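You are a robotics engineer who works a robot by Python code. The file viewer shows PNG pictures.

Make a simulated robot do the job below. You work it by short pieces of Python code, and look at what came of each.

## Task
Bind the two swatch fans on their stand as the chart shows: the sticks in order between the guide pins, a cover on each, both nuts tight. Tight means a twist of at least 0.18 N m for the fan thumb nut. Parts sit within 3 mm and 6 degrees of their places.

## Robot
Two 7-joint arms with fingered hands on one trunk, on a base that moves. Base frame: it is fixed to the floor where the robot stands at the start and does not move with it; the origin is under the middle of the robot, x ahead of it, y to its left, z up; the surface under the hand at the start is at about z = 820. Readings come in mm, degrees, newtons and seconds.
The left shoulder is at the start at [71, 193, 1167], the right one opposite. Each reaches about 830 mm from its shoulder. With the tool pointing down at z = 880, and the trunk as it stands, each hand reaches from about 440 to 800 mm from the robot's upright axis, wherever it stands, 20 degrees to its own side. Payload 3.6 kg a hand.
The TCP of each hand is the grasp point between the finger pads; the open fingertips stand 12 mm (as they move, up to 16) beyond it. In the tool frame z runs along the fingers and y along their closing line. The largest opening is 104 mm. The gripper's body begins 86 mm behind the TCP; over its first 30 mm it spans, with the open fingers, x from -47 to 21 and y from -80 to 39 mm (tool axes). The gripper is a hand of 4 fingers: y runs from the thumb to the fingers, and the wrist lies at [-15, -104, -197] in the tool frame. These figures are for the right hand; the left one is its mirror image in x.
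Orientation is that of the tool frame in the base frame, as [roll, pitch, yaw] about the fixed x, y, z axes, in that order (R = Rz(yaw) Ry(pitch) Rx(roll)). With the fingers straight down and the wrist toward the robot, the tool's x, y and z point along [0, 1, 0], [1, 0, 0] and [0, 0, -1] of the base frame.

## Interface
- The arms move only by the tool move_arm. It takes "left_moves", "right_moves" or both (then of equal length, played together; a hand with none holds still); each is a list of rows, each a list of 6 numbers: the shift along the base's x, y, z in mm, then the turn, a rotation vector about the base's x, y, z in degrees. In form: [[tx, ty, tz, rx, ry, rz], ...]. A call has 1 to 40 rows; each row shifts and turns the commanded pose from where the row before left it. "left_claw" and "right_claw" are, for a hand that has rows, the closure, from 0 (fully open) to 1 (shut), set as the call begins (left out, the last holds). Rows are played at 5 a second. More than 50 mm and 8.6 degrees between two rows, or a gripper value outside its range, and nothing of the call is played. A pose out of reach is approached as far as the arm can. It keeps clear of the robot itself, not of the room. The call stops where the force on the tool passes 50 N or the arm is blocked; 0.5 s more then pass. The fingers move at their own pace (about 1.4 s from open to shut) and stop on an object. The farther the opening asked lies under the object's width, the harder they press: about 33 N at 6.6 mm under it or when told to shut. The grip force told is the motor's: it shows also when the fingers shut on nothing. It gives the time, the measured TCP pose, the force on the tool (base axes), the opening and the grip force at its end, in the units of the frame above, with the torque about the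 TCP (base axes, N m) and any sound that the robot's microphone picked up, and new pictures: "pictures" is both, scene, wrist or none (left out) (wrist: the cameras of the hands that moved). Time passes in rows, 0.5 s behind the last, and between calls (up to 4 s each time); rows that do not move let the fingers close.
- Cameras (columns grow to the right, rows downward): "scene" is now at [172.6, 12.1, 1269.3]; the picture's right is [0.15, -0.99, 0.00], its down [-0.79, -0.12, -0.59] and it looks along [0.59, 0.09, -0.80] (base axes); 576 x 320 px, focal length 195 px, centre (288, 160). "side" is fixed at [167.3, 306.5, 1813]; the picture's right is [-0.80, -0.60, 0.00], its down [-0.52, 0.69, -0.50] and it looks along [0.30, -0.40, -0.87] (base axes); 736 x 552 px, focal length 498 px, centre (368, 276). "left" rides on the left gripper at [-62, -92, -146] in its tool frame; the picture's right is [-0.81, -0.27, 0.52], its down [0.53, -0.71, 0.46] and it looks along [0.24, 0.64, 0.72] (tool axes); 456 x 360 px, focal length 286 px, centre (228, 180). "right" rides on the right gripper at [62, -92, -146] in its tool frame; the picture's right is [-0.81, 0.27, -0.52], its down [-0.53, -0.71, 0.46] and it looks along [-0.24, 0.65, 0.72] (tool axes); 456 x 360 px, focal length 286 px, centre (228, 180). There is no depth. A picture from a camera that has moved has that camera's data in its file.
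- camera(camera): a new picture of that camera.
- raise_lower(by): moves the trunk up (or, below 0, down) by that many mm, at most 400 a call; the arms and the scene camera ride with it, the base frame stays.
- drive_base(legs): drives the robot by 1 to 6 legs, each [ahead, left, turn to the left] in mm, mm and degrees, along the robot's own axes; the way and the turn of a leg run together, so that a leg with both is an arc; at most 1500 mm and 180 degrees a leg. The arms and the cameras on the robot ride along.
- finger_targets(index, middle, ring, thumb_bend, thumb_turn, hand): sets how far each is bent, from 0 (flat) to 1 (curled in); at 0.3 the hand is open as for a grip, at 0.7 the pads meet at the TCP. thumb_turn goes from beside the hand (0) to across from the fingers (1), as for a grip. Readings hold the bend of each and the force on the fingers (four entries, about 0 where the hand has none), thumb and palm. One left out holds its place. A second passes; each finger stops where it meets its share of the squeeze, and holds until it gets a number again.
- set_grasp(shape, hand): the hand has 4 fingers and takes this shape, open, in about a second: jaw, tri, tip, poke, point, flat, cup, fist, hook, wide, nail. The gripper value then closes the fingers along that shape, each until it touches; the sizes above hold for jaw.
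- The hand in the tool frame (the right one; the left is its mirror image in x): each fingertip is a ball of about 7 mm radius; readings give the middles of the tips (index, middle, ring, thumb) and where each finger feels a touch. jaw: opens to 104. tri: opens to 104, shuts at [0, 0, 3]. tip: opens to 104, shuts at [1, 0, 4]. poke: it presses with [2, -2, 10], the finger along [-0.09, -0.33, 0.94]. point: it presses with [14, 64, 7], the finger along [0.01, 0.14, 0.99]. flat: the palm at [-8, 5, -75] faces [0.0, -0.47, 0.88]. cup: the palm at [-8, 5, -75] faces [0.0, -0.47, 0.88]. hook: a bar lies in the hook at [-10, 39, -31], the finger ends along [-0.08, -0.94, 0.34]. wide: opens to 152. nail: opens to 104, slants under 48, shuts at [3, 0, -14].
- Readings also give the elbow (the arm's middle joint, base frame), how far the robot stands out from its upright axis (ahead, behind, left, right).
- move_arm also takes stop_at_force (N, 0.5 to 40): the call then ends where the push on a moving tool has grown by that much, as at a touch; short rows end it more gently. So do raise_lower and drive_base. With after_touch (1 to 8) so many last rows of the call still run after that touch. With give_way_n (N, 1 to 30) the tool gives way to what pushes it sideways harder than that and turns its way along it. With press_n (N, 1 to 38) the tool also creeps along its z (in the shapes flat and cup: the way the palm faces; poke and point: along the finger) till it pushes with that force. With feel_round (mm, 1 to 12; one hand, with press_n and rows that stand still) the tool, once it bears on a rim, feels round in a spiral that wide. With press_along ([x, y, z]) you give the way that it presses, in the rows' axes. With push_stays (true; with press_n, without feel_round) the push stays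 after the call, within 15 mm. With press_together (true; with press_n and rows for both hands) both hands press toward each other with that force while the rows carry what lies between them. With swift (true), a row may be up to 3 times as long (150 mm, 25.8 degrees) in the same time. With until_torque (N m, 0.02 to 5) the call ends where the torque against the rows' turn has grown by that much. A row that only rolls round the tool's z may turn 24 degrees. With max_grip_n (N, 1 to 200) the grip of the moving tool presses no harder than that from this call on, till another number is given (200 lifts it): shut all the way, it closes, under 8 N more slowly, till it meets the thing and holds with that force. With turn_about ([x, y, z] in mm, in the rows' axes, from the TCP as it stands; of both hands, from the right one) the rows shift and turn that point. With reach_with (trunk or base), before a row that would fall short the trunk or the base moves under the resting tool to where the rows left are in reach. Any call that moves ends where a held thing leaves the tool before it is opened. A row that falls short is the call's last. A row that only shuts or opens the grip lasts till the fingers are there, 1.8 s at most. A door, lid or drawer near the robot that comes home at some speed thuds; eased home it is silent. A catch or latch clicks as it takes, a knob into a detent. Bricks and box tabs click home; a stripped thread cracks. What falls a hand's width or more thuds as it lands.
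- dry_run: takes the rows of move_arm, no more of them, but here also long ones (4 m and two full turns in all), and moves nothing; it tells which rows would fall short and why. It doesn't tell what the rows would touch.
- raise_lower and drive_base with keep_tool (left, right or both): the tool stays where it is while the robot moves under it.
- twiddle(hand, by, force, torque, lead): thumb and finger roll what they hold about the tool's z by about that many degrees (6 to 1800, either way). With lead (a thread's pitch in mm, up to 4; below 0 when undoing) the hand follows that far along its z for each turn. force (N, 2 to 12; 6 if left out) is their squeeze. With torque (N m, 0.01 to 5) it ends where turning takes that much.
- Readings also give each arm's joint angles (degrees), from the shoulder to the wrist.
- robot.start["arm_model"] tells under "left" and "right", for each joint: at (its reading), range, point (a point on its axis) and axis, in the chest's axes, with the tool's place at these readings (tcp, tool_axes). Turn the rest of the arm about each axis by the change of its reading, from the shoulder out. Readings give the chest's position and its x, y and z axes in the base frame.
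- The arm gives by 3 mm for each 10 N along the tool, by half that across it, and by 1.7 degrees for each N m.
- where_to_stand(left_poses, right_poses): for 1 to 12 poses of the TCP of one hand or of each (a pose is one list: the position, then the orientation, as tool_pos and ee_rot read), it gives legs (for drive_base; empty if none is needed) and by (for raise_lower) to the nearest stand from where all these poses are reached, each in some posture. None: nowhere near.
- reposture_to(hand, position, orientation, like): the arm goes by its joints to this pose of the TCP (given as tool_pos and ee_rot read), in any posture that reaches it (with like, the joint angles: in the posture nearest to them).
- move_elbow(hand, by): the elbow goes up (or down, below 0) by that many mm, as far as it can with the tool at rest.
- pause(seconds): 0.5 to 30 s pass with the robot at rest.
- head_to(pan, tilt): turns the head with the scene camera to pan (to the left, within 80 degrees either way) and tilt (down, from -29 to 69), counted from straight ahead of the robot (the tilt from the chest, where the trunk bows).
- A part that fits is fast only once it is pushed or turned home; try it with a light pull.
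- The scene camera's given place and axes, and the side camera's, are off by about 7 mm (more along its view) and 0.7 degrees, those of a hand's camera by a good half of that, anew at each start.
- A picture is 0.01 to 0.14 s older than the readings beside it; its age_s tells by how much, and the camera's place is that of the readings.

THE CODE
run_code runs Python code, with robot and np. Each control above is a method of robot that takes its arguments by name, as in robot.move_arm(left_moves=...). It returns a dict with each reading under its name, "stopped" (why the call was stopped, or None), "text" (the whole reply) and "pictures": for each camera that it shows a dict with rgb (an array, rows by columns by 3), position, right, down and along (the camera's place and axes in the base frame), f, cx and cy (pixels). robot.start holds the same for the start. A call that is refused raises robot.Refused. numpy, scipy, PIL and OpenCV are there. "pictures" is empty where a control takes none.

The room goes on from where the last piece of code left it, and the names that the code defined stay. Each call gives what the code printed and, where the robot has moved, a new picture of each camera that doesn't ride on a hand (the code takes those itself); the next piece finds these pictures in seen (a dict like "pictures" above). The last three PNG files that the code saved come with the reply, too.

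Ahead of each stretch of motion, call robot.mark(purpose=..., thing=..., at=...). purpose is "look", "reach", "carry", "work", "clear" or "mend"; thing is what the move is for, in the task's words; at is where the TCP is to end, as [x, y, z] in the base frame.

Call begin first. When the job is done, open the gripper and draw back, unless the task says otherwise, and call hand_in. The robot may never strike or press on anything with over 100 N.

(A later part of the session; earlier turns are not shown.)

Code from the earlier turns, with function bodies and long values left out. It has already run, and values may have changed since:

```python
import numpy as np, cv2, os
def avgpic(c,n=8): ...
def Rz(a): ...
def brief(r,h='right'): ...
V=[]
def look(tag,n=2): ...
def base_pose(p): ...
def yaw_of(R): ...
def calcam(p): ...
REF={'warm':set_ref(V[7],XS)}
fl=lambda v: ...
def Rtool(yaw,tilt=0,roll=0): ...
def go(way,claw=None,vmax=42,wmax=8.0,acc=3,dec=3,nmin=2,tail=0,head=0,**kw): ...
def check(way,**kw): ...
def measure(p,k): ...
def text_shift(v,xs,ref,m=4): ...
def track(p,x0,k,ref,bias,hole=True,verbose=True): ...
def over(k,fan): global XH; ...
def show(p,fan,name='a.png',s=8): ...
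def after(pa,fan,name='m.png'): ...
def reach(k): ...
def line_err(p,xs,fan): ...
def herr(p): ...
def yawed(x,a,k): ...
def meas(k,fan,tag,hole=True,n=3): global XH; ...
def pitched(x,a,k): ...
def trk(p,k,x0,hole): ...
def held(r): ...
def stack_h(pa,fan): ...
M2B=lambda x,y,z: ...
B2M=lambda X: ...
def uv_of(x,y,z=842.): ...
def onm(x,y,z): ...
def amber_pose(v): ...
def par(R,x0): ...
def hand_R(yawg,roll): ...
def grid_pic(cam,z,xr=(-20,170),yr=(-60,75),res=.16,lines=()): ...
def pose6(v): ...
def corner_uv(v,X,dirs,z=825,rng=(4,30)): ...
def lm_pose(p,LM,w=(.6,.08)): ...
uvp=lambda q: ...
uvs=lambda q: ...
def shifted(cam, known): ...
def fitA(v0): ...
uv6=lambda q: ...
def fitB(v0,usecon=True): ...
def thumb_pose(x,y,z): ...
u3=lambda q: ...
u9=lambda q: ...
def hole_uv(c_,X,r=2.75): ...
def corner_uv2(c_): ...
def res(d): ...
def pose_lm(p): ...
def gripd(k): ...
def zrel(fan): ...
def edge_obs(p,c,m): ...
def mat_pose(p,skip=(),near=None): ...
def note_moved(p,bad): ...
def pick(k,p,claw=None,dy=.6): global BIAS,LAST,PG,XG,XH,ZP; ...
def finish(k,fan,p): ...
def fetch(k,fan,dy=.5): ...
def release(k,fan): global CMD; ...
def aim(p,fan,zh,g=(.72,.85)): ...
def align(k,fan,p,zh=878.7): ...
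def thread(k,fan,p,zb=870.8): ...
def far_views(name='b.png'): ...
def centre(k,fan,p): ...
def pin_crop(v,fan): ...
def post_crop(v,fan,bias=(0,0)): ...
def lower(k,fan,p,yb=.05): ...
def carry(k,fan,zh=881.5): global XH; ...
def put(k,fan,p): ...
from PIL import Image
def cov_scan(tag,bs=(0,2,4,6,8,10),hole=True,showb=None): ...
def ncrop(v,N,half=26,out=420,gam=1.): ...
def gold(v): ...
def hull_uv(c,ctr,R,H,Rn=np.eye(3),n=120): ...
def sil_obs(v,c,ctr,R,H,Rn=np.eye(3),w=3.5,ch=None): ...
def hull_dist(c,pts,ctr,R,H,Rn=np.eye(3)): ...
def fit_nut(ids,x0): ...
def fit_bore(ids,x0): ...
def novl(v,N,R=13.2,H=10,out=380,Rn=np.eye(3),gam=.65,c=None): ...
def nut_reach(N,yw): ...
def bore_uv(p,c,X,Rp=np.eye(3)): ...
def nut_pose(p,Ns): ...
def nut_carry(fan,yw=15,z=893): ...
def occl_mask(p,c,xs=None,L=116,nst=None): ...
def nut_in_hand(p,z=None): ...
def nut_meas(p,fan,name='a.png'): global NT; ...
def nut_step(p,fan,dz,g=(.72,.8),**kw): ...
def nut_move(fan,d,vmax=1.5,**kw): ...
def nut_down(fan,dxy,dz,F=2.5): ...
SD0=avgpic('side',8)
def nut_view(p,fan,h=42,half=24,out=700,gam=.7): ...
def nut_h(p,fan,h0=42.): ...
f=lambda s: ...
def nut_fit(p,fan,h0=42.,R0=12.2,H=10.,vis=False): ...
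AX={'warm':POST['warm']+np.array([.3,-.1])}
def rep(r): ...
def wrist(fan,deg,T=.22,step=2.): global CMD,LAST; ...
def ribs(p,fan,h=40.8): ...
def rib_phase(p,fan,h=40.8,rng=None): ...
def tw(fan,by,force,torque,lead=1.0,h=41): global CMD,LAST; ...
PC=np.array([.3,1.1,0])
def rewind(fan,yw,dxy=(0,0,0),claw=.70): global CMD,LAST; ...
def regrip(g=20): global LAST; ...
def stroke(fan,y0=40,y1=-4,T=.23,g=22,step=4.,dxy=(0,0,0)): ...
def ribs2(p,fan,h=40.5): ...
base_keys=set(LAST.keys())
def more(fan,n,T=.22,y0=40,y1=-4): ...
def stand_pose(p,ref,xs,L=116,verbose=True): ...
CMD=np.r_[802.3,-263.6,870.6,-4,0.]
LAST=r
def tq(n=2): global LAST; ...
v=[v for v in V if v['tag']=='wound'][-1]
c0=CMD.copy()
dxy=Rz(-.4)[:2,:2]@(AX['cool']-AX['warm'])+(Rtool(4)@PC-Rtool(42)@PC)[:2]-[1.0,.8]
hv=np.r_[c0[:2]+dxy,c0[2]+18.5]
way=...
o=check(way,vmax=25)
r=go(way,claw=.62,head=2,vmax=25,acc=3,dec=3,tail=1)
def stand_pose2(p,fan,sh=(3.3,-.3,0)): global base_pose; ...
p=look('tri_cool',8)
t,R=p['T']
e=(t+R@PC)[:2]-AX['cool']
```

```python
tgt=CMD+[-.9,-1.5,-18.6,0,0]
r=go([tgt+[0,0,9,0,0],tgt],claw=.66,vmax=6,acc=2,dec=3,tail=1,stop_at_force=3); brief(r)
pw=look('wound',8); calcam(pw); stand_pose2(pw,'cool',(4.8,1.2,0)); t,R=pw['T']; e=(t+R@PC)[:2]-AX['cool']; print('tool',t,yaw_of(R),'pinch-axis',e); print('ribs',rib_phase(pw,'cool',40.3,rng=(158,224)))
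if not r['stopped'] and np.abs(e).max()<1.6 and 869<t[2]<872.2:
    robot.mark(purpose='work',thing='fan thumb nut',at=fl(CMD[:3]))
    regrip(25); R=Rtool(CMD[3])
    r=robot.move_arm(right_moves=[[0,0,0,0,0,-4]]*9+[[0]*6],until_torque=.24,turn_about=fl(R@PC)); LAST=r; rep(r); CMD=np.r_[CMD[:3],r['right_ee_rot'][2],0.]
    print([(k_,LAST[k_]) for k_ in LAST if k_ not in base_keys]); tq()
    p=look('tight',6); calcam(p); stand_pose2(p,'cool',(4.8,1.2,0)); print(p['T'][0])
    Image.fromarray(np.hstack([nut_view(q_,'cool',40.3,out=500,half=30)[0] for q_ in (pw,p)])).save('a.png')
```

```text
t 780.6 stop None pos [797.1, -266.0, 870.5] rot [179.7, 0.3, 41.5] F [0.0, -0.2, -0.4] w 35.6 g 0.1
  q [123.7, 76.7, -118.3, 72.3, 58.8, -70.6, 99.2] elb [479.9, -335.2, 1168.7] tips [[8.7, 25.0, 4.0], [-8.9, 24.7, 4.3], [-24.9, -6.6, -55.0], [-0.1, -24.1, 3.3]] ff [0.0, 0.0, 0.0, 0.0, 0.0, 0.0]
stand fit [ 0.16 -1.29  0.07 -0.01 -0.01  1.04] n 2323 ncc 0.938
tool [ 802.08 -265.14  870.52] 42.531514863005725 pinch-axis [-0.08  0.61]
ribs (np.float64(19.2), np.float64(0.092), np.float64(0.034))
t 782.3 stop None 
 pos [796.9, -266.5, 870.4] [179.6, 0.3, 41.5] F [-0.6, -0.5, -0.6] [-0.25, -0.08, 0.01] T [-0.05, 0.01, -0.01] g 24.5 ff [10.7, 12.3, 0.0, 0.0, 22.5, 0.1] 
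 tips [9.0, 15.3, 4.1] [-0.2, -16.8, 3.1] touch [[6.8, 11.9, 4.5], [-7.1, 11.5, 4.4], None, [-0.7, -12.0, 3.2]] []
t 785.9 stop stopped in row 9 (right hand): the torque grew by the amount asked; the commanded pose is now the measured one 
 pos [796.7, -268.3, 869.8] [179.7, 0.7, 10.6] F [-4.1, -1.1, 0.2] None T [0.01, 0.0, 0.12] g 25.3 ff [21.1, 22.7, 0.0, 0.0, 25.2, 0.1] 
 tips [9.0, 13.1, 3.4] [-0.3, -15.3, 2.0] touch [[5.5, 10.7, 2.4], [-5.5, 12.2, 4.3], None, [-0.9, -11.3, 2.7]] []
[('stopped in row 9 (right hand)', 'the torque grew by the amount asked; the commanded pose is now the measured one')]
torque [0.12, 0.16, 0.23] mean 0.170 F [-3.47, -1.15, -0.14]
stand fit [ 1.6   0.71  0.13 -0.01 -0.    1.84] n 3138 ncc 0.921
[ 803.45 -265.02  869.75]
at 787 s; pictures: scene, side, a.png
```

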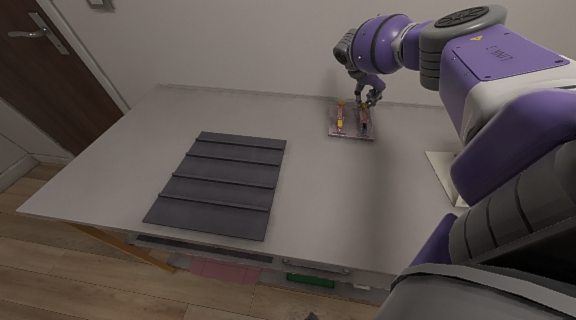

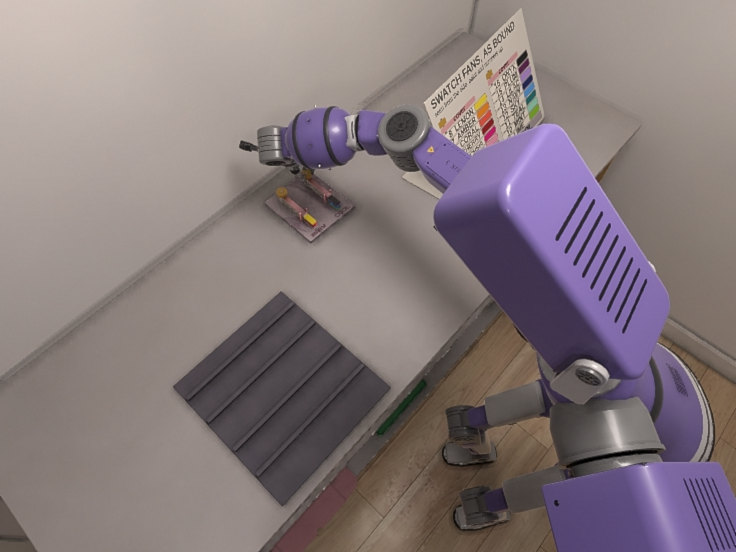

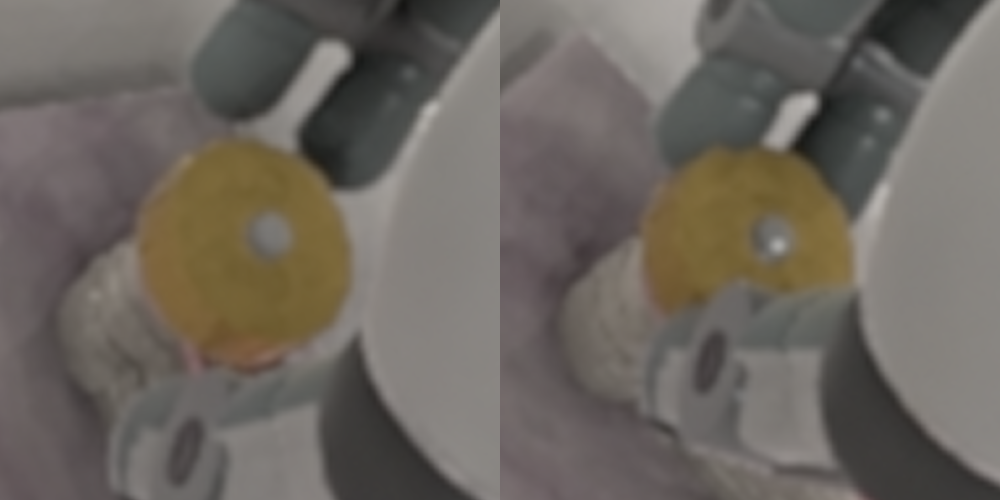

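```python
robot.mark(purpose='mend',thing='stand',at=[803.5,-264,870])
w=np.array([.1,.2,.2,.2,.2,.1]); r=robot.move_arm(right_moves=[[6.8*x,4.4*x,0,0,0,4*x] for x in w]+[[0]*6]); LAST=r; rep(r)
p=look('slid',6); calcam(p); stand_pose2(p,'cool',(0,0,0)); print(p['T'][0],yaw_of(p['T'][1]))
sd=avgpic('side',8); Image.fromarray(np.hstack([f(SD0),f(sd)])).save('a.png')
```

```text
t 788.3 stop None 
 pos [803.0, -265.7, 870.1] [179.7, 0.7, 14.0] F [-5.5, -1.4, 0.7] None T [0.0, 0.02, 0.2] g 25.0 ff [16.5, 17.3, 0.2, 0.1, 22.9, 0.0] 
 tips [9.0, 13.1, 3.4] [1.8, -15.9, 1.7] touch [[5.2, 10.9, 2.9], [-6.1, 12.4, 4.0], None, [1.5, -10.6, 2.0]] []
stand fit [ 0.41 -0.54 -0.11 -0.01  0.    0.76] n 2965 ncc 0.931
[ 803.65 -264.72  869.95] 14.821960366446822
side noise 0.7024497
at 788 s; pictures: scene, side, a.png
```

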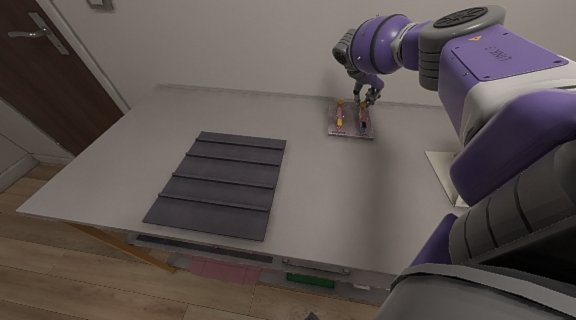

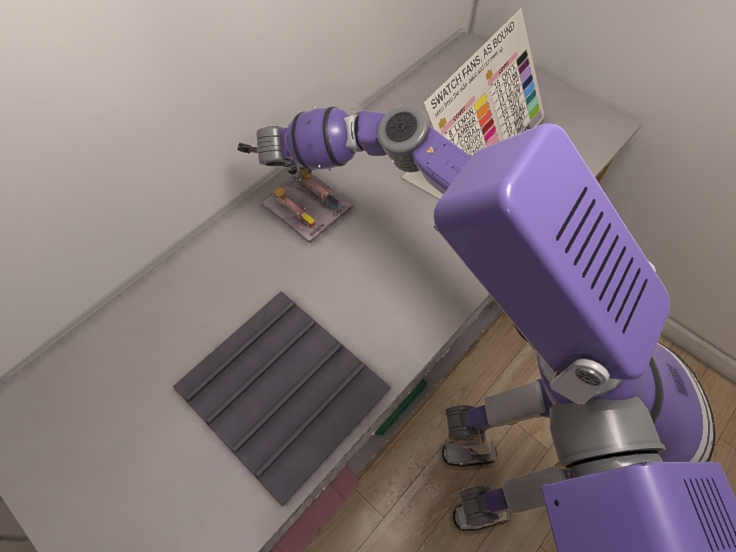

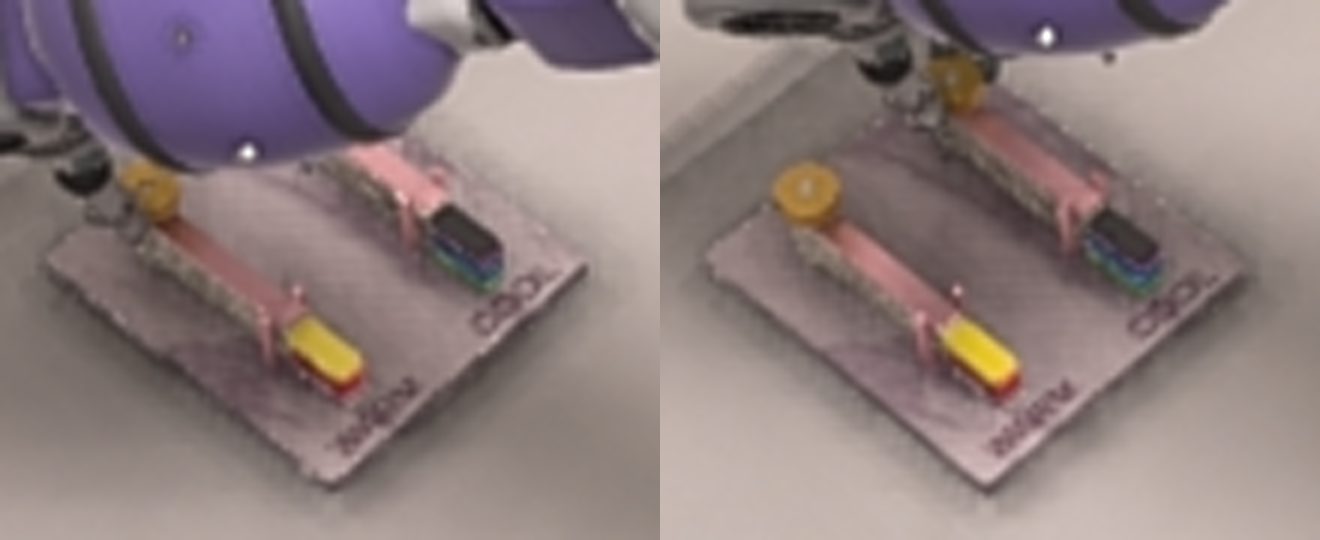

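```python
CMD=np.r_[803.3,-264.2,870.0,14.3,0.]
way=[[803,-264.2,882,14.3,0],[799,-259,908,15,0]]; end=[755,-215,960,18,0]
o=check(way+[end],vmax=30); print(min(x[1] for x in o))
robot.mark(purpose='clear',thing='fan thumb nut',at=end[:3])
r=go(way+[end],claw=.5,head=2,vmax=26,acc=3,dec=3,tail=1); brief(r)
p=look('final',8); calcam(p); stand_pose2(p,'warm',(0,0,0)); PF=p
Image.fromarray(cv2.resize(np.clip(p['f32']*1.3,0,255).astype(np.uint8),None,fx=2.6,fy=2.6,interpolation=cv2.INTER_CUBIC)).save('m.png')
sd=avgpic('side',10); sc=avgpic('scene',10); far_views()
```

```text
183.7366011978926
t 792.4 stop None pos [756.7, -213.5, 960.8] rot [179.7, 0.6, 17.7] F [0.6, 0.4, -0.8] w 52.0 g 0.2
  q [129.3, 71.5, -108.2, 76.6, 62.9, -102.3, 117.4] elb [493.8, -306.5, 1186.9] tips [[9.1, 32.6, 3.5], [-7.6, 33.4, 3.9], [-25.4, -6.9, -54.4], [-0.6, -34.1, 3.4]] ff [0.1, 0.1, 0.0, 0.0, 0.0, 0.0]
stand fit [-1.72 -0.4   1.43 -0.09 -0.04  0.93] n 3792 ncc 0.898
side noise 0.7184907
scene noise 0.70597345
at 792 s; pictures: scene, side, m.png, b.png
```

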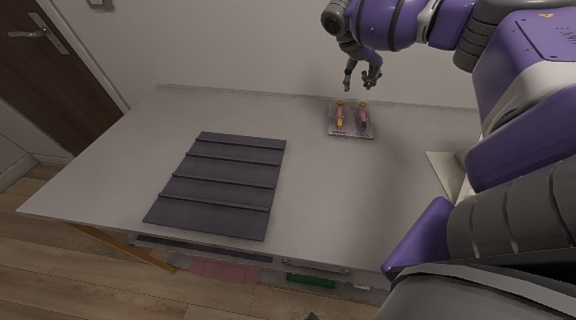

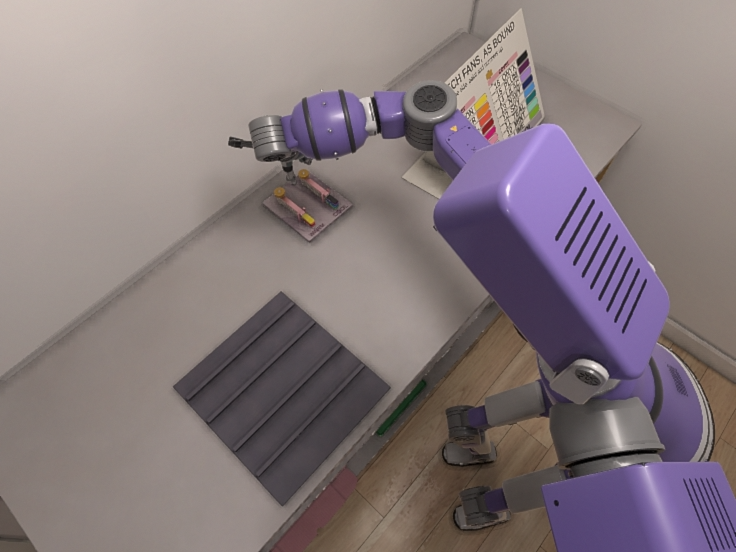

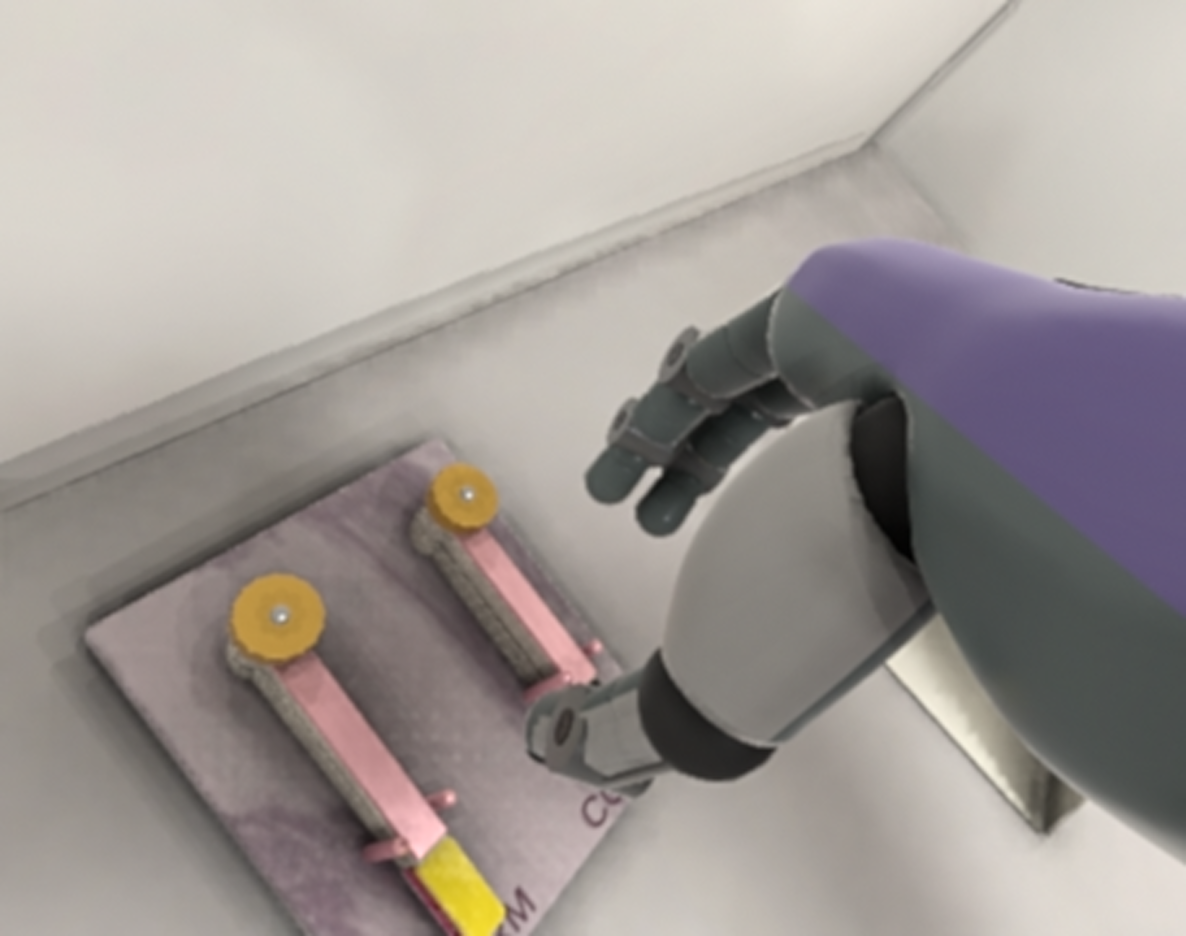

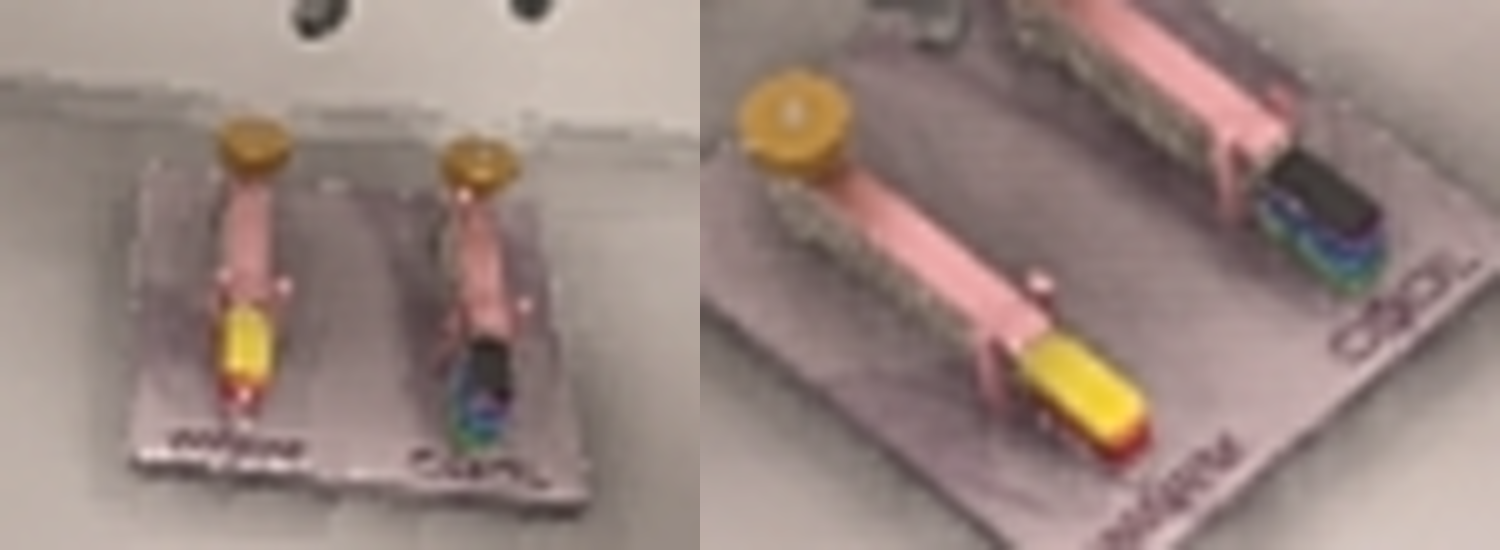

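```python
end=[700,-165,990,30,0]; o=check([end],vmax=26); print(min(x[1] for x in o))
robot.mark(purpose='clear',thing='swatch fans',at=end[:3])
r=go([end],claw=0.,vmax=22,acc=3,dec=3,tail=1); brief(r)
sd=avgpic('side',10); sc=avgpic('scene',10); far_views()
p=look('final2',6); Image.fromarray(cv2.resize(np.clip(p['f32']*1.3,0,255).astype(np.uint8),None,fx=2.6,fy=2.6,interpolation=cv2.INTER_CUBIC)).save('m.png')
```

```text
177.80869453854845
t 794.1 stop None pos [702.0, -165.3, 990.1] rot [179.9, 0.4, 29.9] F [-0.1, 0.0, -0.3] w 98.9 g 0.1
  q [133.1, 75.1, -106.0, 96.9, 62.1, -108.7, 119.1] elb [487.2, -327.8, 1191.6] tips [[8.3, 58.8, 3.4], [-7.9, 59.7, 3.7], [-25.4, -6.9, -54.4], [-0.6, -60.1, 1.9]] ff [0.1, 0.1, 0.1, 0.0, 0.0, 0.1]
side noise 0.7177971
scene noise 0.70642084
at 794 s; pictures: scene, side, b.png, m.png
```

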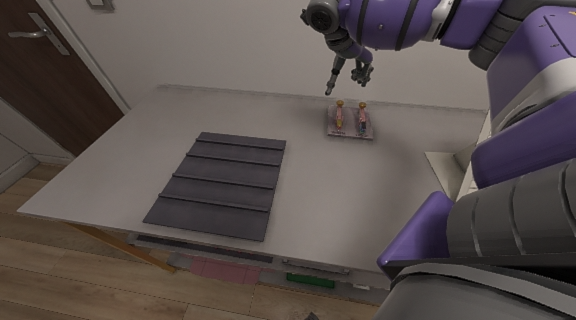

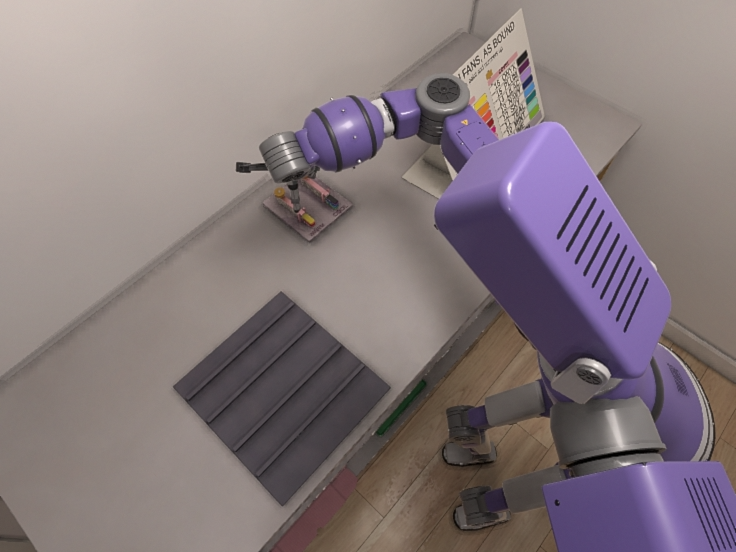

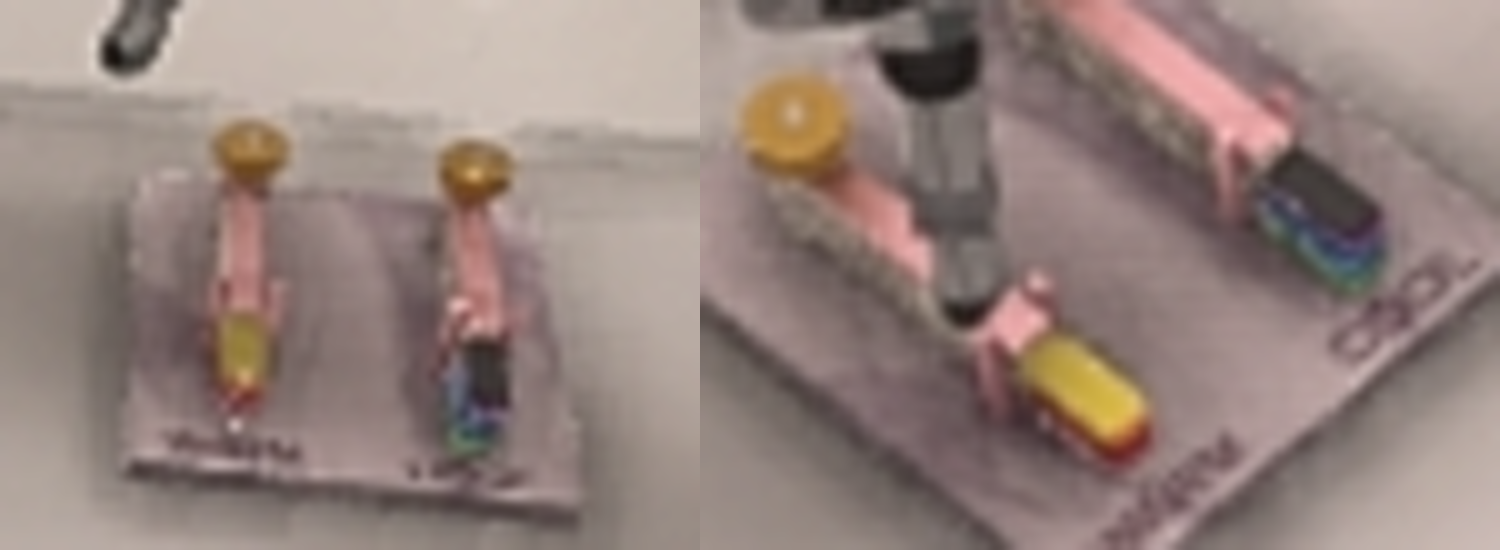

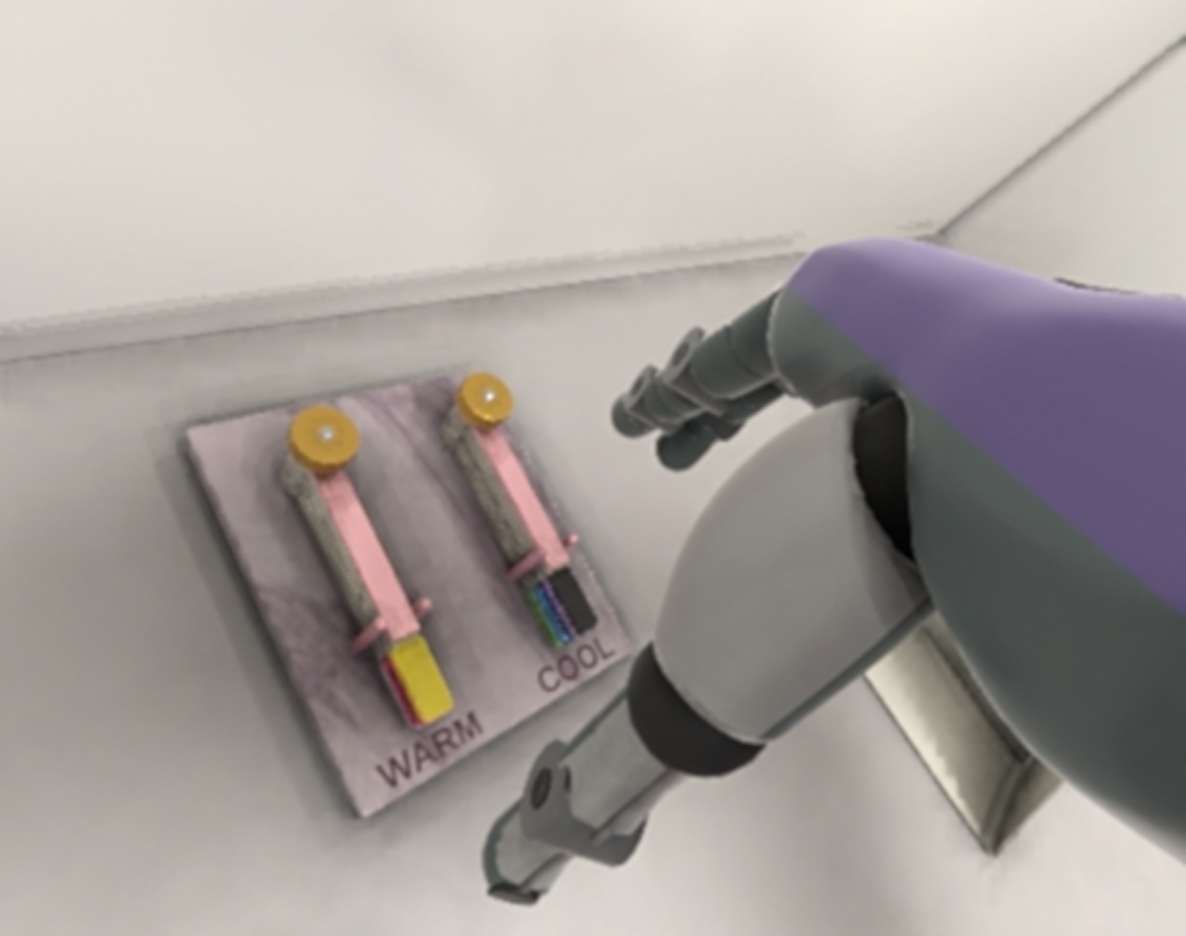

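Request:
hand_in()

```text
Handed in.
```

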